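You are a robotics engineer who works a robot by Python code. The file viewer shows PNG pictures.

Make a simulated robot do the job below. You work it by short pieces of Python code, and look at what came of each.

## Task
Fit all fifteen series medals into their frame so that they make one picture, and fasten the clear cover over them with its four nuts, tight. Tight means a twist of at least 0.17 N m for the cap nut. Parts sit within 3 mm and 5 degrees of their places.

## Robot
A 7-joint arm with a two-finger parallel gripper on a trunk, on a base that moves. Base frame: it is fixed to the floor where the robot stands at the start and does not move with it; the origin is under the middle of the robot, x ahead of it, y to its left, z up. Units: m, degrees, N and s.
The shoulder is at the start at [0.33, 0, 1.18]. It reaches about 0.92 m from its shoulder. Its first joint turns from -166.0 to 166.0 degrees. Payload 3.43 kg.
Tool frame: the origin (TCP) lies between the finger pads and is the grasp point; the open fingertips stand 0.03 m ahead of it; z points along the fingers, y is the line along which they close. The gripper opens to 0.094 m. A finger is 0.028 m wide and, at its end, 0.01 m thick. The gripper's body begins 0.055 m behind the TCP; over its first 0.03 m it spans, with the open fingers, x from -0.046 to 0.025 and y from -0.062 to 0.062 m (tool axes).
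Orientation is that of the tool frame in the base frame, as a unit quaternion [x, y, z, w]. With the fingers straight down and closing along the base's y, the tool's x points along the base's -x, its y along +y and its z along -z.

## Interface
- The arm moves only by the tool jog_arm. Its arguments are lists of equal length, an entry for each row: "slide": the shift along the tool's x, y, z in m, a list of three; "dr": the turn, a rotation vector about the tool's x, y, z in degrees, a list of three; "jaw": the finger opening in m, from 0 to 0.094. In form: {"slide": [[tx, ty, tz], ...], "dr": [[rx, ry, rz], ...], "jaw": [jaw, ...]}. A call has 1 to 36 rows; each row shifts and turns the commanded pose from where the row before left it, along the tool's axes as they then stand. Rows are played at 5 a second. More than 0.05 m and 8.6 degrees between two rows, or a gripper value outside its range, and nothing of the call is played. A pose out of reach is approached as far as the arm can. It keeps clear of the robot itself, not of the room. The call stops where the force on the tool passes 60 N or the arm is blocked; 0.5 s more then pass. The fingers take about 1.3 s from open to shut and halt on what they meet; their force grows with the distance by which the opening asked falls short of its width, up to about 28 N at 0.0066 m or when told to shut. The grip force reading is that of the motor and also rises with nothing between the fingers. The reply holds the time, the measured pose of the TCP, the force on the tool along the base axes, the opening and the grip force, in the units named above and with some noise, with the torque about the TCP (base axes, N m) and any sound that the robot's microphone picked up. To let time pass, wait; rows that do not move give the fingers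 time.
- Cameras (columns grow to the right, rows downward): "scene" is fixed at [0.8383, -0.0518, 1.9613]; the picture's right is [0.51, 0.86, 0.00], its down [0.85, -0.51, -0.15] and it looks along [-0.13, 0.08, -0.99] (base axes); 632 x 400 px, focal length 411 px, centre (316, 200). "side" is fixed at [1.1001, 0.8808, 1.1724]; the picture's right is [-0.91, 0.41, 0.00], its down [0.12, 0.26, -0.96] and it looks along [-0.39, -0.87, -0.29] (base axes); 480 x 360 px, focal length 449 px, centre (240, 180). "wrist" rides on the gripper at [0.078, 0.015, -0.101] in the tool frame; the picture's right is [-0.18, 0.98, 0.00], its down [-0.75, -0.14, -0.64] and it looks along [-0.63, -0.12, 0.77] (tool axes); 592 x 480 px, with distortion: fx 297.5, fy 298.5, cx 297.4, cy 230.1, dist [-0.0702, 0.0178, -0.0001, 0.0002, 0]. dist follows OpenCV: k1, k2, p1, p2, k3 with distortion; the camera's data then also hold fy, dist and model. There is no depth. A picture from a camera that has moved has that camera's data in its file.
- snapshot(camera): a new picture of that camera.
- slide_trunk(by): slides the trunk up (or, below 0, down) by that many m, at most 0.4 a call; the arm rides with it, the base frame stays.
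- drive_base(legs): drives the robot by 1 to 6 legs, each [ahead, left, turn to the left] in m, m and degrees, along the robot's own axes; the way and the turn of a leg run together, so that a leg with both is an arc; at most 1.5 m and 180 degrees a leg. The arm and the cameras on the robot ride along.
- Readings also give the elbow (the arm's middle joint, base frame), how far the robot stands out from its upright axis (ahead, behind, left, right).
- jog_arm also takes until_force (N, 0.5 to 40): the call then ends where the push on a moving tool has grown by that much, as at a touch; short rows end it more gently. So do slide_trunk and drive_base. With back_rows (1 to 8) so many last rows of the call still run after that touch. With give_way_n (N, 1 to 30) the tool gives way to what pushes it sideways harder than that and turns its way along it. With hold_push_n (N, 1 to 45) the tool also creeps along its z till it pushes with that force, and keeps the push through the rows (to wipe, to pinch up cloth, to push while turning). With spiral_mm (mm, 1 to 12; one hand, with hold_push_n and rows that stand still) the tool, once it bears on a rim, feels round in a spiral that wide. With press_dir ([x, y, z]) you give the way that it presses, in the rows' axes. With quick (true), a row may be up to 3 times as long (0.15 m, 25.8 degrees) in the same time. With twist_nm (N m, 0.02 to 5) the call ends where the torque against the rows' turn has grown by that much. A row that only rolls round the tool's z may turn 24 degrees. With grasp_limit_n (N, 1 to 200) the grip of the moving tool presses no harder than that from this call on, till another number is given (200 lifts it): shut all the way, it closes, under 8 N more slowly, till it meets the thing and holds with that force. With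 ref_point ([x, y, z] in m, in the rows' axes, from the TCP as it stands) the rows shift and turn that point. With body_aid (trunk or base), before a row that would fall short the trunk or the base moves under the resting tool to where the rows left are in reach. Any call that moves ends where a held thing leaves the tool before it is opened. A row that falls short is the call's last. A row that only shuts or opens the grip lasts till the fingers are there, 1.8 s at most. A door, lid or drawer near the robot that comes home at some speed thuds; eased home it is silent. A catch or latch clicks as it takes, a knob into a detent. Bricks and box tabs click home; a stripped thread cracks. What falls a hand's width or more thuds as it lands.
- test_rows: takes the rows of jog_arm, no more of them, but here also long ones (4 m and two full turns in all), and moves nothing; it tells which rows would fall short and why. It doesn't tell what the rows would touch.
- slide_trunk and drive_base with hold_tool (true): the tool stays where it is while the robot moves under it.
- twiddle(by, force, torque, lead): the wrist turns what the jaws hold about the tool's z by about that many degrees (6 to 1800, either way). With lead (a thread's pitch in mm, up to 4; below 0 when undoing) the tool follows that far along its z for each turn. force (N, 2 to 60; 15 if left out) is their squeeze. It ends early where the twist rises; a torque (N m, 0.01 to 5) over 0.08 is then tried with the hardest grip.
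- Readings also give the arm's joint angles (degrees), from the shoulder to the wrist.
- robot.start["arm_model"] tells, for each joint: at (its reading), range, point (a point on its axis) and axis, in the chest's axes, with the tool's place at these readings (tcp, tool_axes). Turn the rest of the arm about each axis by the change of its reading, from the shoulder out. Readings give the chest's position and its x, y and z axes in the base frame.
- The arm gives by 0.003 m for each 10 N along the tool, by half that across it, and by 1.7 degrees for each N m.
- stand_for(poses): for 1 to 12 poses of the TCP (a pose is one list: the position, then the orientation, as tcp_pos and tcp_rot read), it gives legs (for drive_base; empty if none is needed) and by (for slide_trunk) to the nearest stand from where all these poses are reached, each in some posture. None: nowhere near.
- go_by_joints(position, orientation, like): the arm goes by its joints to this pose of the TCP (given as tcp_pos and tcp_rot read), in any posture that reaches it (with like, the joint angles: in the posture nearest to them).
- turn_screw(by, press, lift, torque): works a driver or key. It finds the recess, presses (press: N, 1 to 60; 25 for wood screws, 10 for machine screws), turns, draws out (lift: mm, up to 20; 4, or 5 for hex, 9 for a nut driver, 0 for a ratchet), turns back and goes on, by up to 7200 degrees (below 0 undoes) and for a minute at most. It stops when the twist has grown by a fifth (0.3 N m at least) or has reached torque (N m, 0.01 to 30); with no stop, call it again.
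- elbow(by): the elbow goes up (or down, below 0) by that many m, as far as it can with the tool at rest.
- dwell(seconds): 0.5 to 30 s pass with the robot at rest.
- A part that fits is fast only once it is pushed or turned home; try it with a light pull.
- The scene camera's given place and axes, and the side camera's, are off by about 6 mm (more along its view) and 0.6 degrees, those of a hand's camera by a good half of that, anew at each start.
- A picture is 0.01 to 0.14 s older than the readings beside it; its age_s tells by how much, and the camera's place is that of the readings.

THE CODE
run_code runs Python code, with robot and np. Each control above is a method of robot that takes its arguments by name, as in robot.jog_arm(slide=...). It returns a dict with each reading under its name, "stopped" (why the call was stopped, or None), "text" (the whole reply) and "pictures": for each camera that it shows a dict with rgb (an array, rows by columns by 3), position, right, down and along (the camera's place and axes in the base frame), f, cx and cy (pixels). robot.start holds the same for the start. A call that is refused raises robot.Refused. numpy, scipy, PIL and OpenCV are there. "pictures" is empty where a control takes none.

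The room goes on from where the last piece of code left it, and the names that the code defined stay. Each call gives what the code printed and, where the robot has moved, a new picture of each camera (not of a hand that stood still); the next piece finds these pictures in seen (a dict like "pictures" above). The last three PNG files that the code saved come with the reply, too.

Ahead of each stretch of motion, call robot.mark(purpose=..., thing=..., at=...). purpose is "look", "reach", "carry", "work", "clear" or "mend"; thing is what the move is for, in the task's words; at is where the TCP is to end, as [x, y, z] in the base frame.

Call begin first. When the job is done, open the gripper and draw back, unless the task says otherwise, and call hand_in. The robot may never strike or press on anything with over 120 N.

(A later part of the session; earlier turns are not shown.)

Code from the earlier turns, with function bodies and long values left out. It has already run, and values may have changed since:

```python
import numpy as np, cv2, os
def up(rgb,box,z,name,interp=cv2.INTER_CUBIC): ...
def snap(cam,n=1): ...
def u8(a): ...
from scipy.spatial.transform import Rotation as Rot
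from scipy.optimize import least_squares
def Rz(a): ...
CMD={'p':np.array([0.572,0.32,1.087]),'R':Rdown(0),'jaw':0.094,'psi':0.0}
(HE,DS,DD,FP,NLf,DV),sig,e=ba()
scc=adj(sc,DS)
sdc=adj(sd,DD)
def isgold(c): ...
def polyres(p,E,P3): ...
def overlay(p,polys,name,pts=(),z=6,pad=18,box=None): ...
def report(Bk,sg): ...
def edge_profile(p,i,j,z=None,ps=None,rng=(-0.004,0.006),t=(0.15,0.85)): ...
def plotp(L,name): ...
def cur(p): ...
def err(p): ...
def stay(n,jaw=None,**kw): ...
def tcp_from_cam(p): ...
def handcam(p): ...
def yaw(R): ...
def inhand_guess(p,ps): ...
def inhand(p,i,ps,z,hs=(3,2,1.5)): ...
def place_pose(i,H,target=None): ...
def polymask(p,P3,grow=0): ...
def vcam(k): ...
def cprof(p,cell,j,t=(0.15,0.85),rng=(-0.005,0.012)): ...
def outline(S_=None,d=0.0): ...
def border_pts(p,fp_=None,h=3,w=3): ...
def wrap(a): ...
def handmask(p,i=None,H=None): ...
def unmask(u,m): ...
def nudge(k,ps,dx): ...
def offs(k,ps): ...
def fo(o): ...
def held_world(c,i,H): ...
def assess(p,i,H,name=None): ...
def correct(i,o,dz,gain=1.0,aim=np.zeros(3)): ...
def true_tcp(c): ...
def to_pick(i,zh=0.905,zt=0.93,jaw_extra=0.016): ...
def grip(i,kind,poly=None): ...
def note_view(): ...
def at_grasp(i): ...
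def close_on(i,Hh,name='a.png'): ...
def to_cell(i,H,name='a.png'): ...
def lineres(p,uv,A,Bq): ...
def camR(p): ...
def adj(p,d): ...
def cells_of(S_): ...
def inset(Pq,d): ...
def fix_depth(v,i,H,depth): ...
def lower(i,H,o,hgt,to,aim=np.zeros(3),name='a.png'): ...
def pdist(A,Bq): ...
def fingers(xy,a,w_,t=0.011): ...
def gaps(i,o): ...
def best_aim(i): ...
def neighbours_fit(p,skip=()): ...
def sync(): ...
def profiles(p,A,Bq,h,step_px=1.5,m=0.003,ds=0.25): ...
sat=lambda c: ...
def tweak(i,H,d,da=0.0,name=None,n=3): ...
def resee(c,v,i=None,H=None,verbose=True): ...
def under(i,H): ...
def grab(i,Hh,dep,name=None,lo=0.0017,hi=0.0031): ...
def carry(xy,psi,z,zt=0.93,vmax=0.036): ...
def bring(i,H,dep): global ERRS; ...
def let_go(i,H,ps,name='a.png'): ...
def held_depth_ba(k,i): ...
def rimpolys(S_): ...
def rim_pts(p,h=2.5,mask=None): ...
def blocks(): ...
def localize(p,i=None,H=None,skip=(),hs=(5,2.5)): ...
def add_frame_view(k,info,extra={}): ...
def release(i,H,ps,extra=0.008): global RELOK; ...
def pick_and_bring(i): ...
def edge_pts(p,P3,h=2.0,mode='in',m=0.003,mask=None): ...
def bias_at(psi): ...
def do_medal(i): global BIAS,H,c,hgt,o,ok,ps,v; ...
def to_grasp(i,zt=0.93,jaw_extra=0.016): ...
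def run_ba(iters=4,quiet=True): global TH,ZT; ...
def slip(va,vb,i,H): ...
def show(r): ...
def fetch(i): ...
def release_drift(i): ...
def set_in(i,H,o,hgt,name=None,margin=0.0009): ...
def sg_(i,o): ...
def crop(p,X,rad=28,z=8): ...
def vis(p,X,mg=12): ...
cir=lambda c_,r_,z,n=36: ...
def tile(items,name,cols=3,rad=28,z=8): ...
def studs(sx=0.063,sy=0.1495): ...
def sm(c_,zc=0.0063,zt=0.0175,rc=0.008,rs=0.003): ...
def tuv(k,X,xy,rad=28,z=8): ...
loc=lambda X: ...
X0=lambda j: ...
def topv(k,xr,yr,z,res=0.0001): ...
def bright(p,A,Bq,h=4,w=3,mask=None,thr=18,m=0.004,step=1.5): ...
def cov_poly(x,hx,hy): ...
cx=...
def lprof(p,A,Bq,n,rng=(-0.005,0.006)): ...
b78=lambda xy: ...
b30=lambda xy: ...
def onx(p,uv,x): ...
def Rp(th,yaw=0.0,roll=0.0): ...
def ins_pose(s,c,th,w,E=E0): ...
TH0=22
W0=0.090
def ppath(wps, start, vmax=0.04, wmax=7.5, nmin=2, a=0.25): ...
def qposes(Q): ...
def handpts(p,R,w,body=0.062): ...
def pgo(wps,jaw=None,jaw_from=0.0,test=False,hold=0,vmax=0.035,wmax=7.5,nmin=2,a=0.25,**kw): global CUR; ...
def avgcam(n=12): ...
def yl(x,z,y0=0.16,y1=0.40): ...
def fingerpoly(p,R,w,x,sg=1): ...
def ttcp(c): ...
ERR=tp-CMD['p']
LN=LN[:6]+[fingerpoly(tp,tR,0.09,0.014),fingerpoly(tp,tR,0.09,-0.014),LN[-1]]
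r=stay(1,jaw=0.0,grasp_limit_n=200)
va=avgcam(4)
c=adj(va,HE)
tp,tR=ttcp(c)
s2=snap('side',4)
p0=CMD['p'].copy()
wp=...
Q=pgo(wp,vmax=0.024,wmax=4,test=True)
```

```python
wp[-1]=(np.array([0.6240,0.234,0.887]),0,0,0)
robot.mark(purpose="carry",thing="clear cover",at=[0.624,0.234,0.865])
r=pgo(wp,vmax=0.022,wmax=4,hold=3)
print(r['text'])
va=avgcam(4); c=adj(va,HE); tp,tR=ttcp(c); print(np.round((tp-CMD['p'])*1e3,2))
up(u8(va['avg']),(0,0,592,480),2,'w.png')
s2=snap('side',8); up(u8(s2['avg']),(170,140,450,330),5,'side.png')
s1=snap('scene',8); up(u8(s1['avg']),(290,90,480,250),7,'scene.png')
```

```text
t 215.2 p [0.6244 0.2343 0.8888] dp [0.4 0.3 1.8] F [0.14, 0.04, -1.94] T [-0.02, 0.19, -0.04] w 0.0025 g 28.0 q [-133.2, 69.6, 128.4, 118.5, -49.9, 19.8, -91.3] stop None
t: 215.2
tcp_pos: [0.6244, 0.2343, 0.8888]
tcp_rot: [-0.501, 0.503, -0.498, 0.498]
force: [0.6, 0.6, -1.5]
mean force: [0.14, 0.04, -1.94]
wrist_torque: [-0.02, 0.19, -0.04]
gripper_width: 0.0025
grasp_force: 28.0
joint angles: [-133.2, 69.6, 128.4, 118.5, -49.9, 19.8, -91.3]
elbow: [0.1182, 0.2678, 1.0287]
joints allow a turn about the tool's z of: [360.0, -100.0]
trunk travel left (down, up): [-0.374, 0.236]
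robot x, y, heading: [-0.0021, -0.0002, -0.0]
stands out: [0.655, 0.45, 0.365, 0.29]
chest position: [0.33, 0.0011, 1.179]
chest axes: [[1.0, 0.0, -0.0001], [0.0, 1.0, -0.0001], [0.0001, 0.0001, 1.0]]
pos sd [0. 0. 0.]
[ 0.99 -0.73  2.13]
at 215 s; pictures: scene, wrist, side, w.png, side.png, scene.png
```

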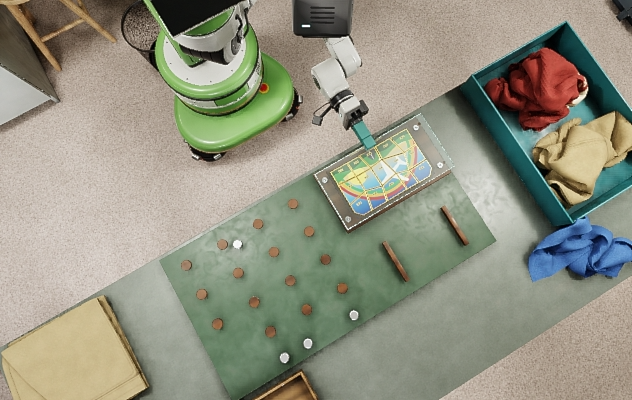

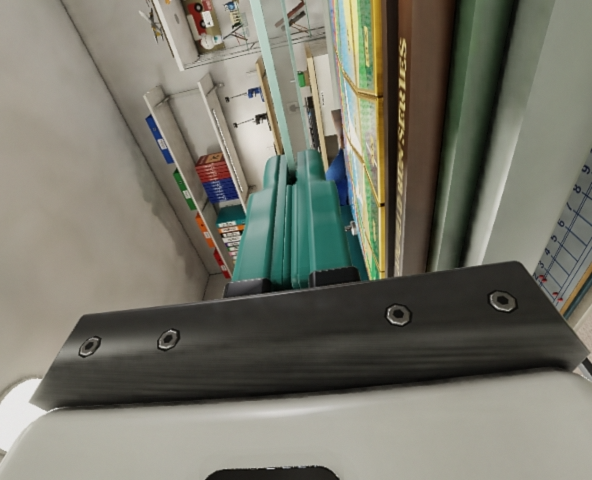

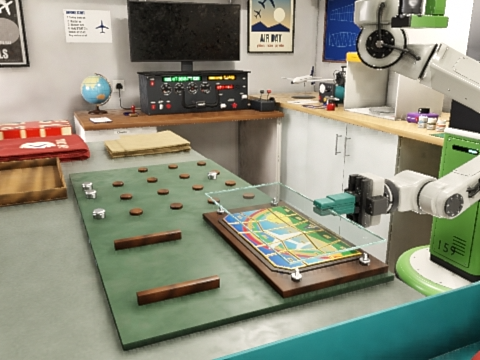

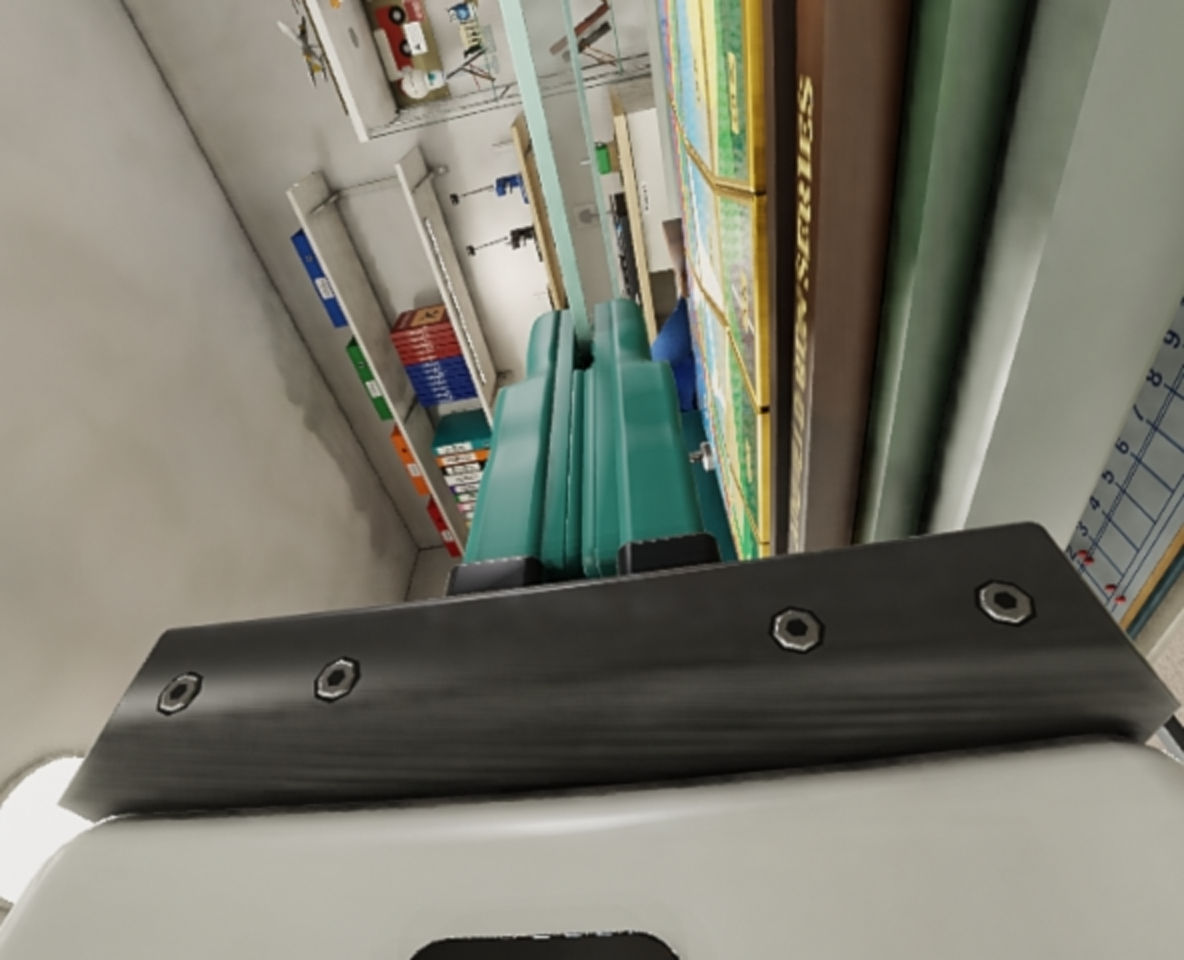

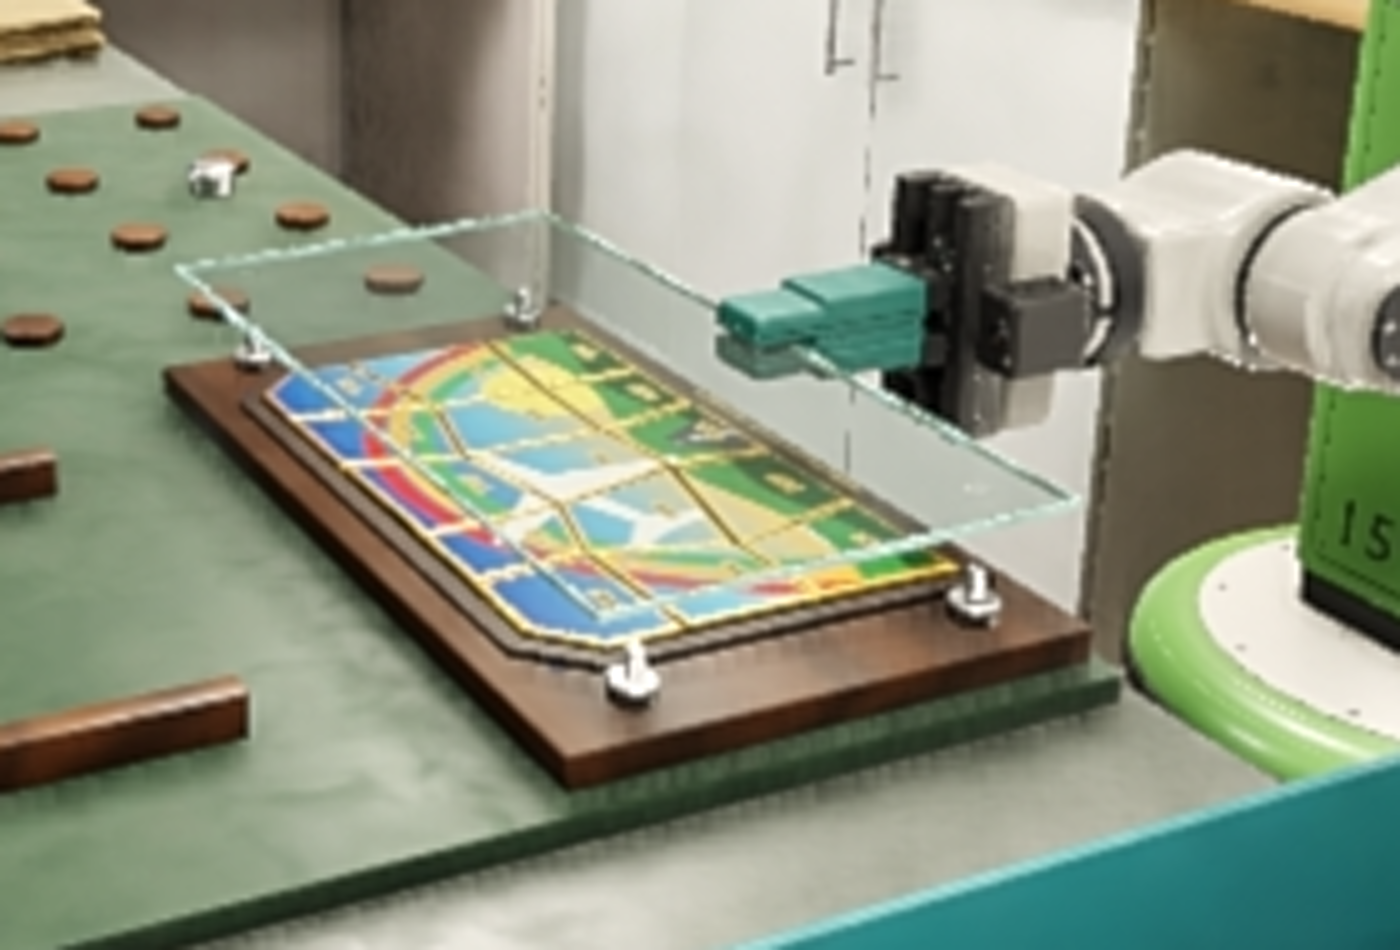

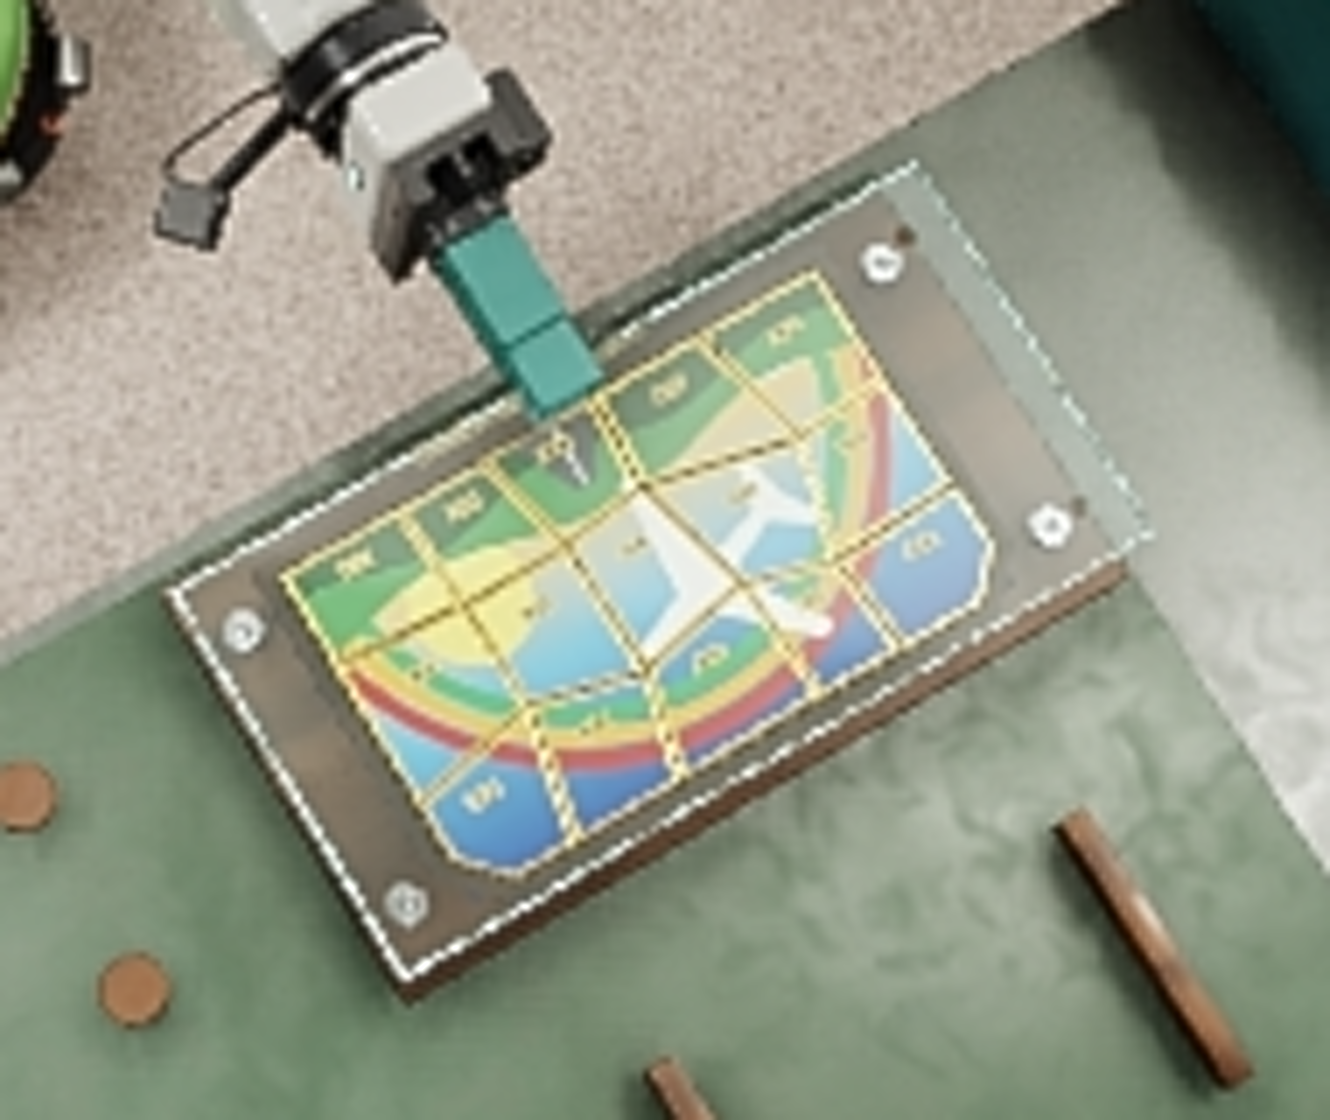

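```python
HXb,HYb=cx[4],cx[5]
def covR(x): return Rz(np.degrees(x[5]))@Rot.from_rotvec([0,x[4],0]).as_matrix()@Rot.from_rotvec([x[3],0,0]).as_matrix()
def covP(x,hx=HXb,hy=HYb,dz=0.0): return x[:3]+np.array([[-hx,hy,dz],[hx,hy,dz],[hx,-hy,dz],[-hx,-hy,dz]])@covR(x).T
def covH(x,dz=-0.003): return x[:3]+np.array([[-.062,.1482,dz],[.062,.1482,dz],[.062,-.1482,dz],[-.062,-.1482,dz]])@covR(x).T
STUD=np.array([[FP[0]+a*0.062,FP[1]+b*0.1482] for a,b in ((-1,1),(1,1),(1,-1),(-1,-1))])
def cyan(p,A,Bq,h=3,w=3,thr=8,m=0.006,step=1.0):
    # ridge of 'cyan-ness' + brightness
    uv,nr,o,Pp,ok,t=profiles(p,A,Bq,h+w,m=m,step_px=step); out=[]; nw=int(w*4)
    for k in np.where(ok)[0]:
        Q=Pp[k]; I=Q.mean(1); j=np.argmax(np.where(np.abs(o)<=h,I,-1))
        if abs(o[j])>=h: continue
        a,b=I[j-nw:j].min(),I[j+1:j+nw+1].min(); base=max(a,b)
        if I[j]-base<thr or Q[j,1]<Q[j,0]+1 or Q[j,1]-Q[j,2]>30: continue
        J=np.maximum(I[j-nw:j+nw+1]-(base+0.4*(I[j]-base)),0); out.append(uv[k]+nr[k]*(J*o[j-nw:j+nw+1]).sum()/J.sum())
    return np.array(out).reshape(-1,2)
def fitcov(x0,cams,hs=(4,2.5,1.5),pri=None):
    x=x0.copy()
    for h in hs:
        P3=covP(x); Es=[{j:cyan(p,P3[j],P3[(j+1)%4],h,2.5,thr=14) for j in range(4)} for p in cams]
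        def f(x):
            P3=covP(x); L_=np.concatenate([polyres(p,E,P3) for p,E in zip(cams,Es)])/0.3; L_=np.sign(L_)*np.sqrt(np.log1p(L_**2))
            return np.r_[L_,(x-x0)/np.array([.01,.01,.01,.03,.05,.03])] if pri is None else np.r_[L_,pri(x)]
        sol=least_squares(f,x,x_scale=1e-3); x=sol.x
    for p,E in zip(cams,Es):
        P3=covP(x); print([ (len(u),round(float(np.median(lineres(p,u,P3[j],P3[(j+1)%4]))),2)) if len(u) else None for j,u in E.items()])
    cov=np.linalg.inv(sol.jac.T@sol.jac)
    print('c',np.round(x[:3],4),'rot deg',np.round(np.degrees(x[3:]),2),'sd',np.round(np.sqrt(np.diag(cov))*1e3,2))
    H_=covH(x); print('hole-stud mm',np.round((H_[:,:2]-STUD)*1e3,1).tolist(),'z',np.round(H_[:,2],4))
    return x,Es
scn=dict(scc); scn['avg']=s1['avg']; sdn=dict(sdc); sdn['avg']=s2['avg']
x0=np.array([0.7235,0.2335,0.8885,0,0.02,0])
xc,Es=fitcov(x0,[scn,sdn])
overlay(scn,[covP(xc)]+[cir(h,0.004,h[2]) for h in covH(xc)],'o.png',pts=list(Es[0].values()),z=8)
overlay(sdn,[covP(xc)]+[cir(h,0.004,h[2]) for h in covH(xc)],'o2.png',pts=list(Es[1].values()),z=8)
overlay(c,[covP(xc,0.0849,0.1678),covP(xc,0.0849,0.1678,-0.003),yl(0.6494,0.8526,0.17,0.36),yl(0.630,0.8463,0.17,0.36),cir(STUD[0],0.003,0.8645),cir(STUD[0],0.008,0.853)],'o3.png',box=(220,0,480,280),z=4)
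```

```text
[(26, 0.38), (19, 0.11), (30, 0.06), (95, 0.08)]
[(50, -0.04), (54, 0.06), (63, 0.07), (42, -0.25)]
c [0.726  0.2327 0.8888] rot deg [0.1  0.85 0.13] sd [0.09 0.12 0.08 0.42 1.08 0.79]
hole-stud mm [[1.2, -0.3], [1.2, -0.1], [1.9, -0.1], [1.9, -0.3]] z [0.8869 0.8851 0.8846 0.8864]
at 215 s; pictures: o.png, o2.png, o3.png
```

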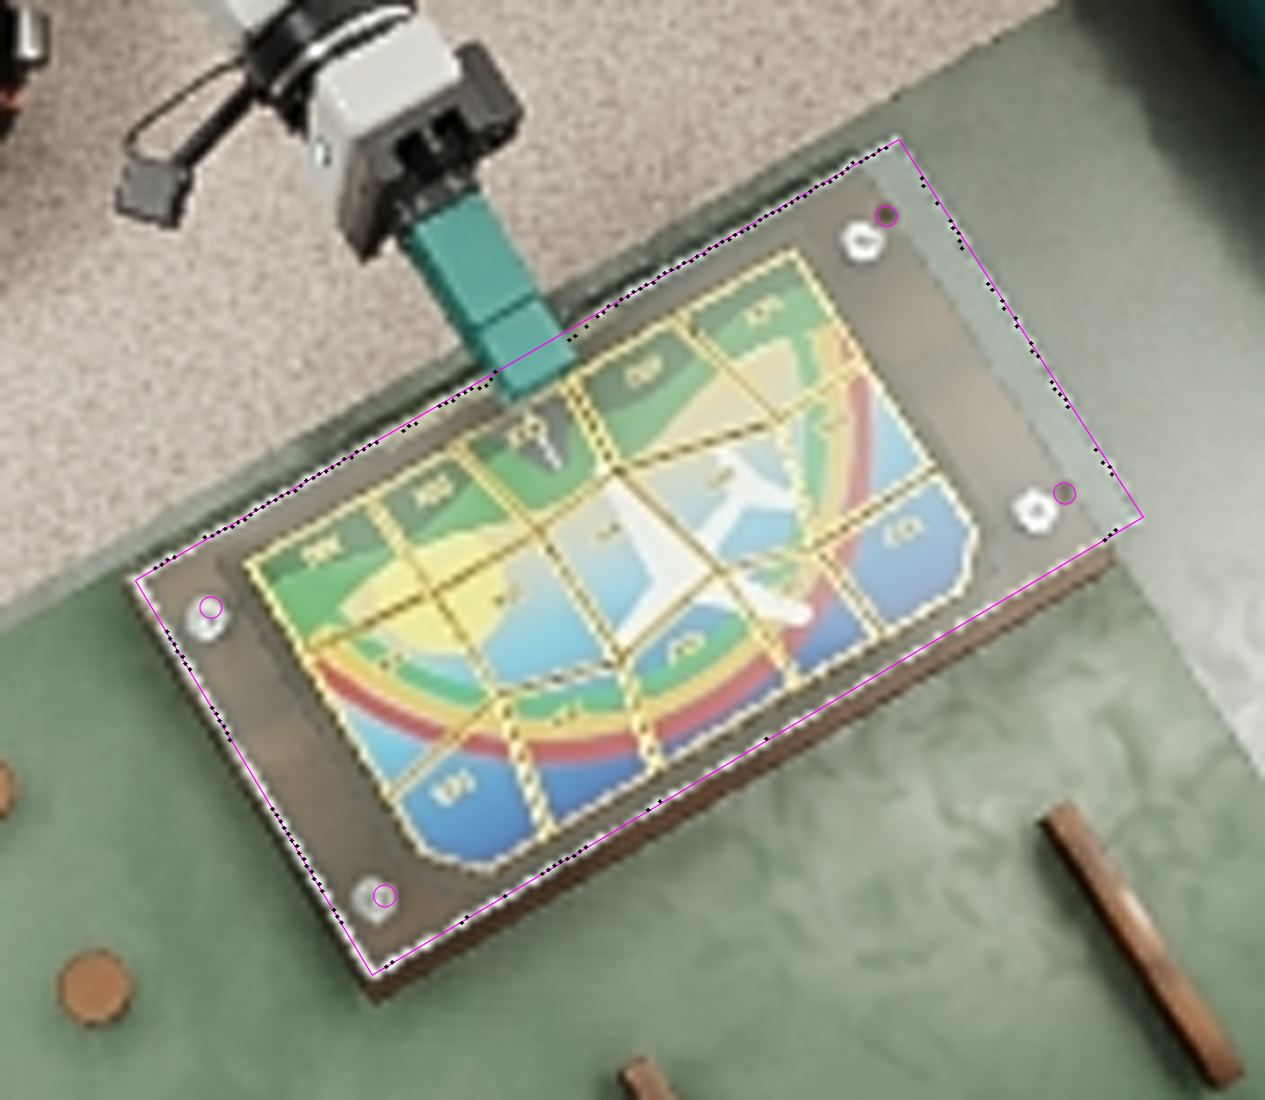

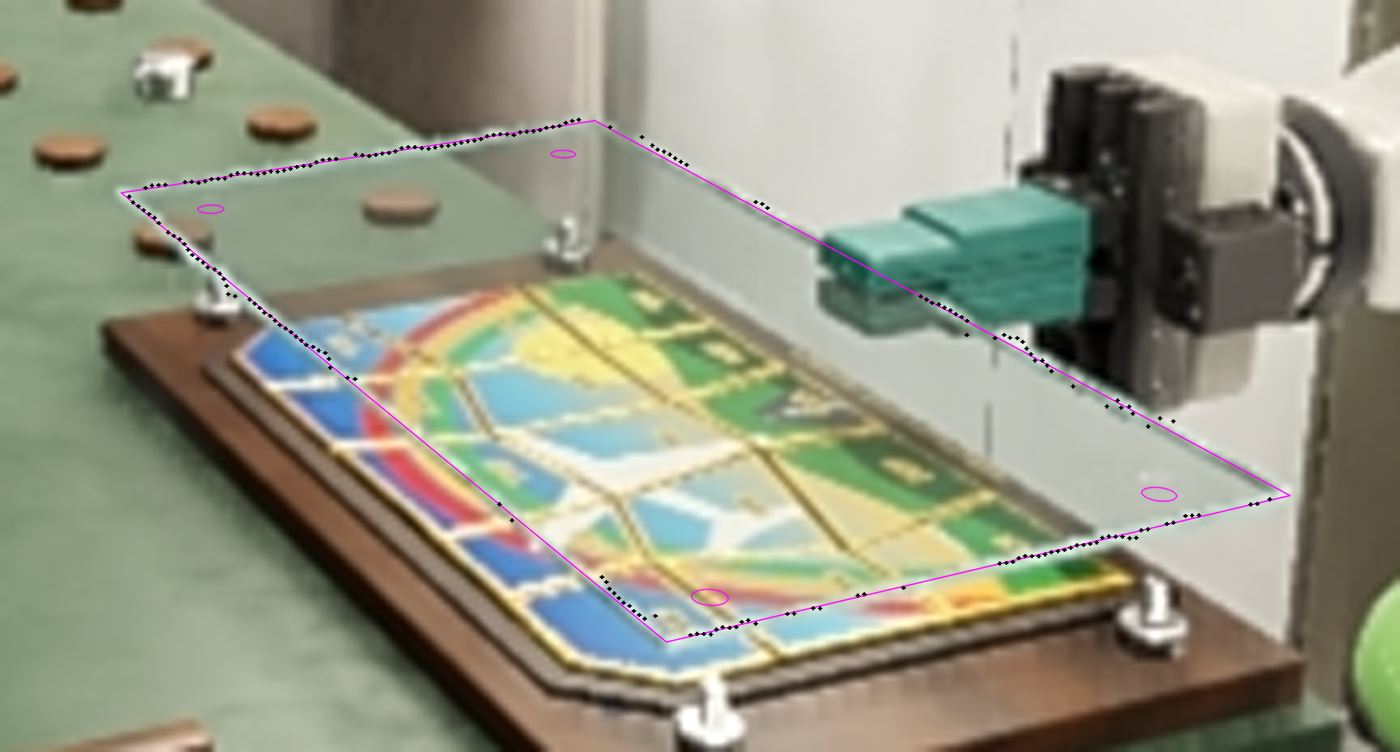

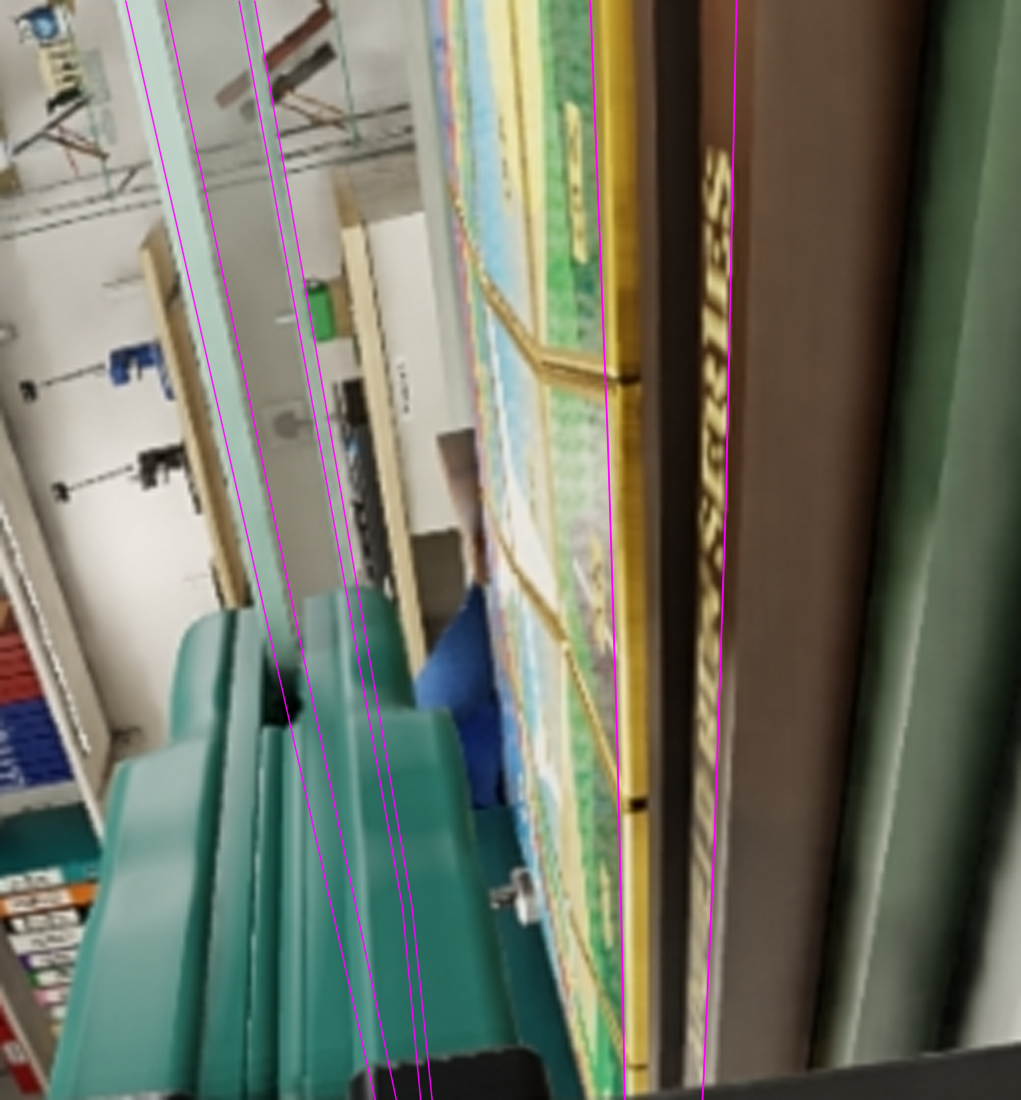

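```python
def cyan(p,A,Bq,h=3,w=3,thr=8,m=0.006,step=1.0):
    uv,nr,o,Pp,ok,t=profiles(p,A,Bq,h+w,m=m,step_px=step); out=[]; nw=int(w*4); sc_=p['avg'].shape[1]==632
    for k in np.where(ok)[0]:
        Q=Pp[k]; I=Q.mean(1); j=np.argmax(np.where(np.abs(o)<=h,I,-1))
        if abs(o[j])>=h: continue
        a,b=I[j-nw:j].min(),I[j+1:j+nw+1].min(); base=max(a,b)
        if I[j]-base<thr or Q[j,1]<Q[j,0]+(-14 if sc_ else 3) or Q[j,1]-Q[j,2]>28: continue
        J=np.maximum(I[j-nw:j+nw+1]-(base+0.4*(I[j]-base)),0); out.append(uv[k]+nr[k]*(J*o[j-nw:j+nw+1]).sum()/J.sum())
    return np.array(out).reshape(-1,2)
xc,Es=fitcov(xc,[scn,sdn],hs=(1.8,1.3))
# same fit on the lying cover as a check of bias
xl,_=fitcov(np.array([cx[0],cx[1],cx[3],0,0,cx[2]]),[scc,sdc],hs=(1.8,1.3))
def inhand(xc): return CMD['R'].T@(xc[:3]-CMD['p']),CMD['R'].T@covR(xc)
hp,hR=inhand(xc); print(np.round(hp,4))
def cov_at(p,R):
    Rc=R@hR; e=Rot.from_matrix(Rc).as_euler('ZYX'); return np.r_[p+R@hp,e[2],e[1],e[0]]
def solve_place(pitch,zfar,ref=(1,2)):
    def f(y):
        x=cov_at(y[:3],Rp(pitch,y[3],y[4])); H_=covH(x)
        return np.r_[((H_[:,:2]-STUD)*np.array([[1,1] if k in ref else [.5,.5] for k in range(4)])).ravel(),H_[1,2]-zfar,H_[2,2]-zfar]*1e3
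    y=least_squares(f,np.r_[CMD['p'],0,0]).x; return (y[:3],pitch,y[3],y[4])
w1=solve_place(2.5,0.8668); print(w1, np.round(covH(cov_at(w1[0],Rp(*w1[1:]))),4))
```

```text
[(26, 0.41), (112, 0.06), (59, 0.03), (108, 0.12)]
[(44, -0.03), (51, 0.03), (63, 0.05), (44, -0.25)]
c [0.7259 0.2328 0.8888] rot deg [0.09 0.81 0.17] sd [0.06 0.1  0.07 0.43 1.08 0.63]
hole-stud mm [[1.1, -0.3], [1.0, 0.1], [1.9, 0.1], [1.9, -0.3]] z [0.8869 0.8851 0.8846 0.8864]
[(24, 0.11), (118, -0.12), (60, -0.11), (111, 0.14)]
[(120, -0.03), (99, 0.05), (81, 0.07), (102, -0.1)]
c [0.9469 0.2337 0.8512] rot deg [0.1  0.19 0.03] sd [0.04 0.09 0.06 0.3  0.73 0.37]
hole-stud mm [[222.5, 0.8], [222.5, 0.9], [222.6, 0.9], [222.6, 0.8]] z [0.8487 0.8483 0.8478 0.8482]
[ 0.0012 -0.0018  0.1019]
(array([0.62272535, 0.23442303, 0.87605262]), 2.5, np.float64(-0.1692891981966566), np.float64(-0.10213191046472538)) [[0.6625 0.3811 0.874 ]
 [0.7863 0.3811 0.8668]
 [0.7863 0.0847 0.8668]
 [0.6625 0.0847 0.874 ]]
at 215 s; pictures: none, as the robot has not moved
```

```python
w1=(w1[0],2.5,-0.12,-0.04)
r=pgo([w1],vmax=0.004,wmax=1.0,hold=3)
def lookcov(x0):
    global scn,sdn,c,tp,tR,va
    va=avgcam(3); c=adj(va,HE); tp,tR=ttcp(c); print('tp-cmd',np.round((tp-CMD['p'])*1e3,2))
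    scn=dict(scc); scn['avg']=snap('scene',8)['avg']; sdn=dict(sdc); sdn['avg']=snap('side',8)['avg']
    x,Es=fitcov(x0,[scn,sdn],hs=(2.2,1.5,1.3))
    overlay(c,[covP(x,0.0849,0.1678),covP(x,0.0849,0.1678,-0.003),yl(0.6494,0.8526,0.17,0.36),yl(0.6415,0.8501,0.17,0.36)],'o3.png',box=(220,0,480,280),z=4)
    up(u8(sdn['avg']),(190,170,410,310),6,'side.png')
    tile([(p,np.r_[s,0.863],[cir(h,0.004,h[2]+0.003)],'') for p in (scn,sdn) for s,h in zip(STUD,covH(x))],'t.png',cols=4,rad=12,z=13)
    return x
xc=lookcov(cov_at(CMD['p'],CMD['R']))
```

```text
t 216.7 p [0.6237 0.2342 0.8767] dp [ 1.  -0.2  0.6] F [-0.3, 0.08, -2.21] T [0.0, 0.22, -0.01] w 0.0025 g 28.5 q [-132.8, 69.6, 129.1, 117.7, -50.0, 18.8, -91.3] stop None
pos sd [0. 0. 0.]
tp-cmd [ 1.79 -1.16  0.94]
[(29, 0.34), (114, 0.03), (58, 0.05), (94, 0.11)]
[(78, -0.03), (69, 0.09), (43, 0.05), (40, -0.24)]
c [0.725  0.2331 0.8736] rot deg [-0.22  2.9   0.16] sd [0.06 0.1  0.07 0.43 1.12 0.59]
hole-stud mm [[0.1, 0.0], [-0.1, 0.4], [0.8, 0.4], [1.0, 0.0]] z [0.8732 0.8669 0.868  0.8743]
at 217 s; pictures: scene, wrist, side, o3.png, side.png, t.png
```

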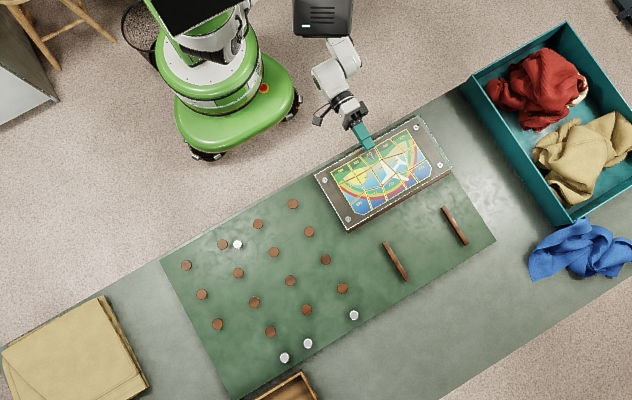

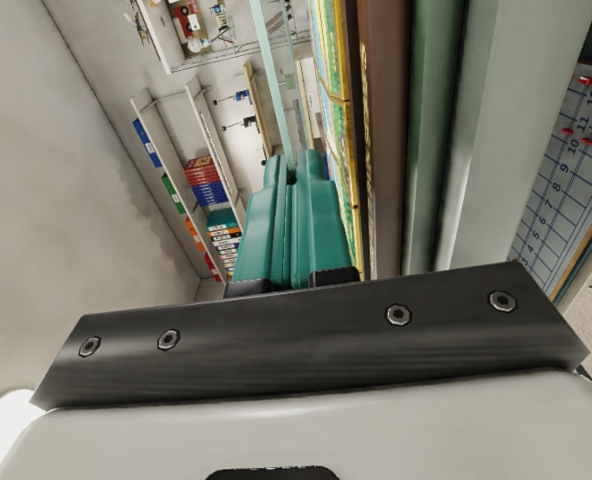

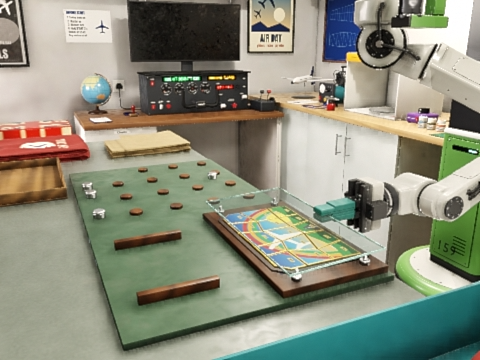

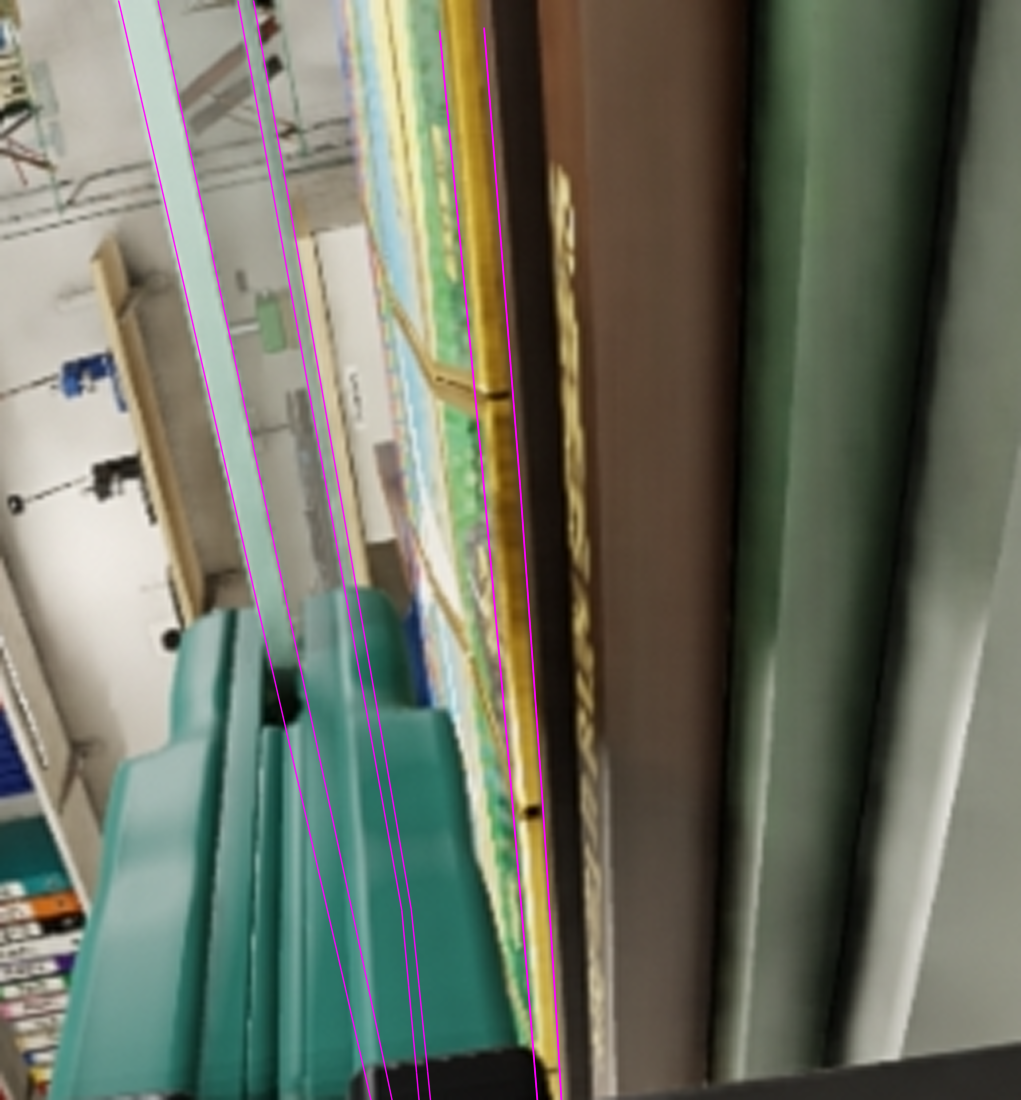

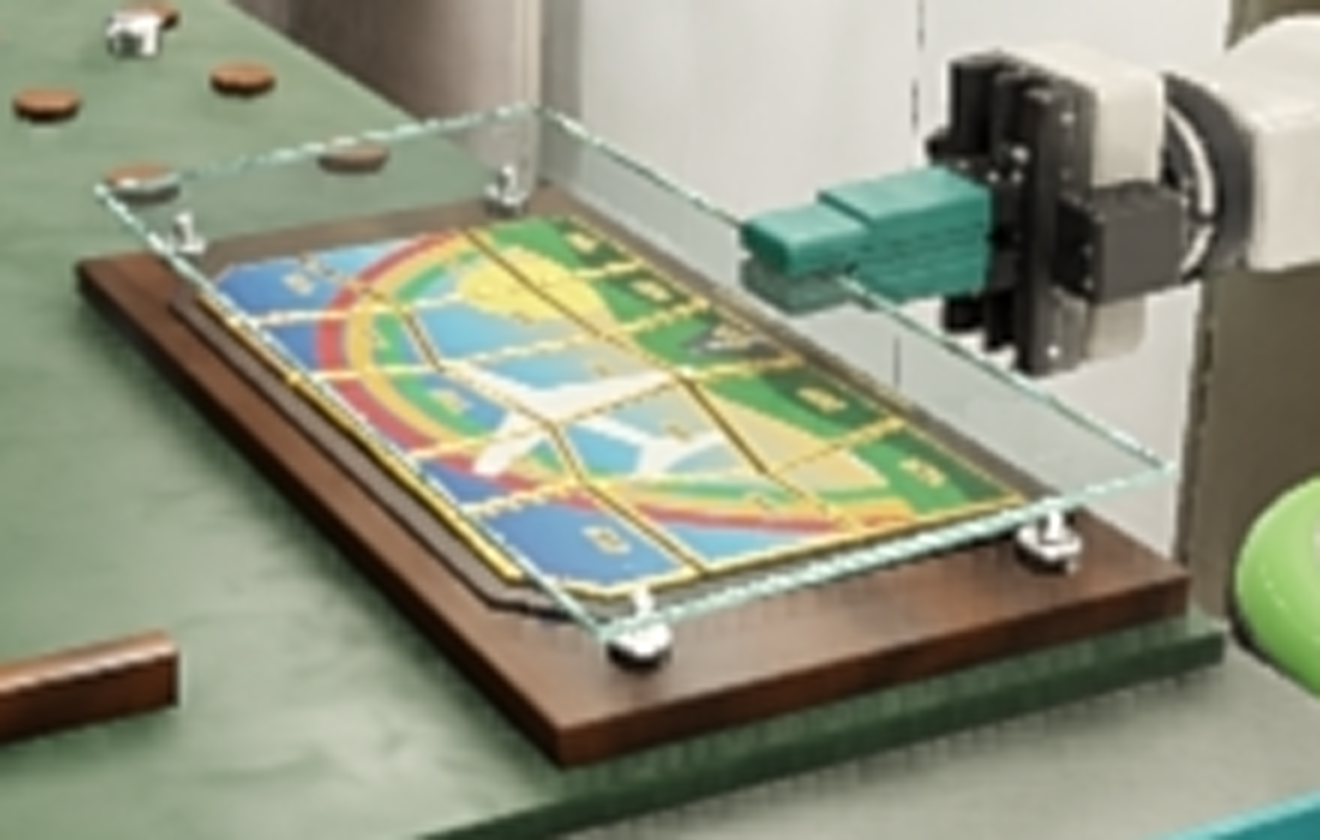

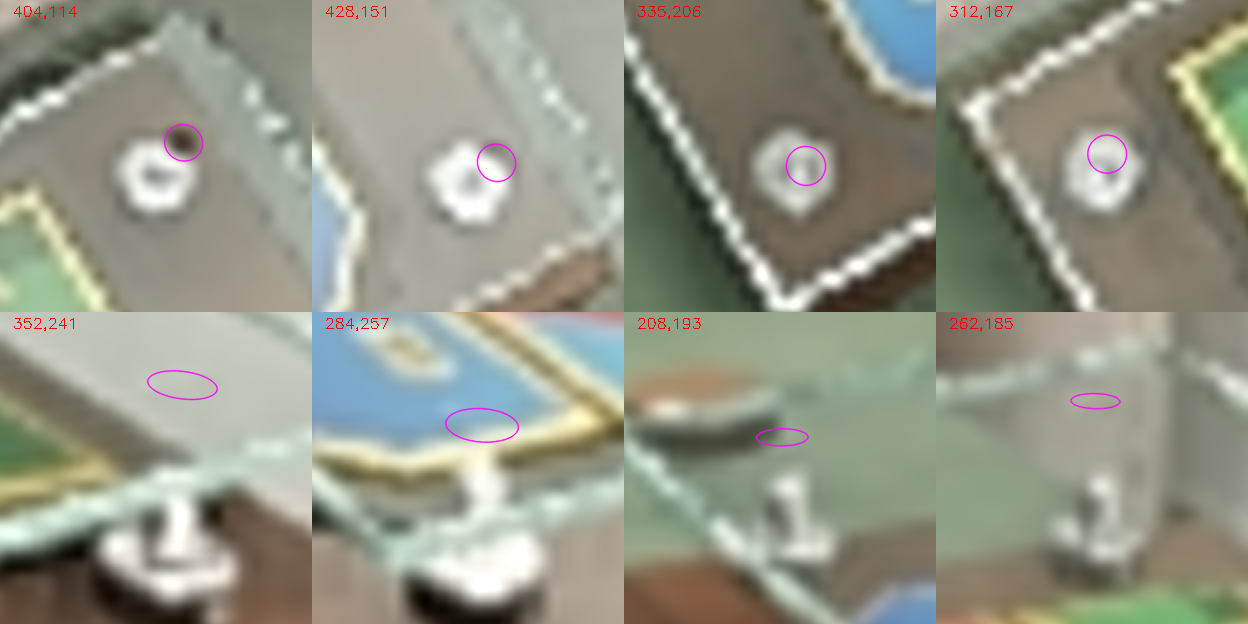

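```python
hp,hR=inhand(xc)
w2=(CMD['p']+[-0.0004,-0.0001,-0.009],2.5,-0.22,0.04)
r=pgo([w2],vmax=0.002,wmax=1.0,hold=4,until_force=4)
xc=lookcov(cov_at(CMD['p'],CMD['R']))
```

```text
t 218.9 p [0.6241 0.2323 0.8695] dp [ 1.8 -2.   2.4] F [0.03, 0.28, -1.83] T [-0.03, 0.25, 0.02] w 0.0025 g 28.0 q [-132.6, 69.2, 129.9, 116.7, -49.3, 19.7, -91.4] stop None
pos sd [0. 0. 0.]
tp-cmd [ 1.48 -1.18  2.48]
[(42, 0.58), (114, 0.03), (58, 0.05), (92, 0.17)]
[(84, -0.03), (72, 0.18), (48, 0.07), (44, -0.23)]
c [0.7239 0.2326 0.8658] rot deg [-0.24  2.8   0.24] sd [0.07 0.1  0.07 0.41 0.98 0.56]
hole-stud mm [[-1.2, -0.5], [-1.3, -0.0], [0.0, -0.0], [0.2, -0.5]] z [0.8652 0.8591 0.8604 0.8665]
at 219 s; pictures: scene, wrist, side, o3.png, side.png, t.png
```

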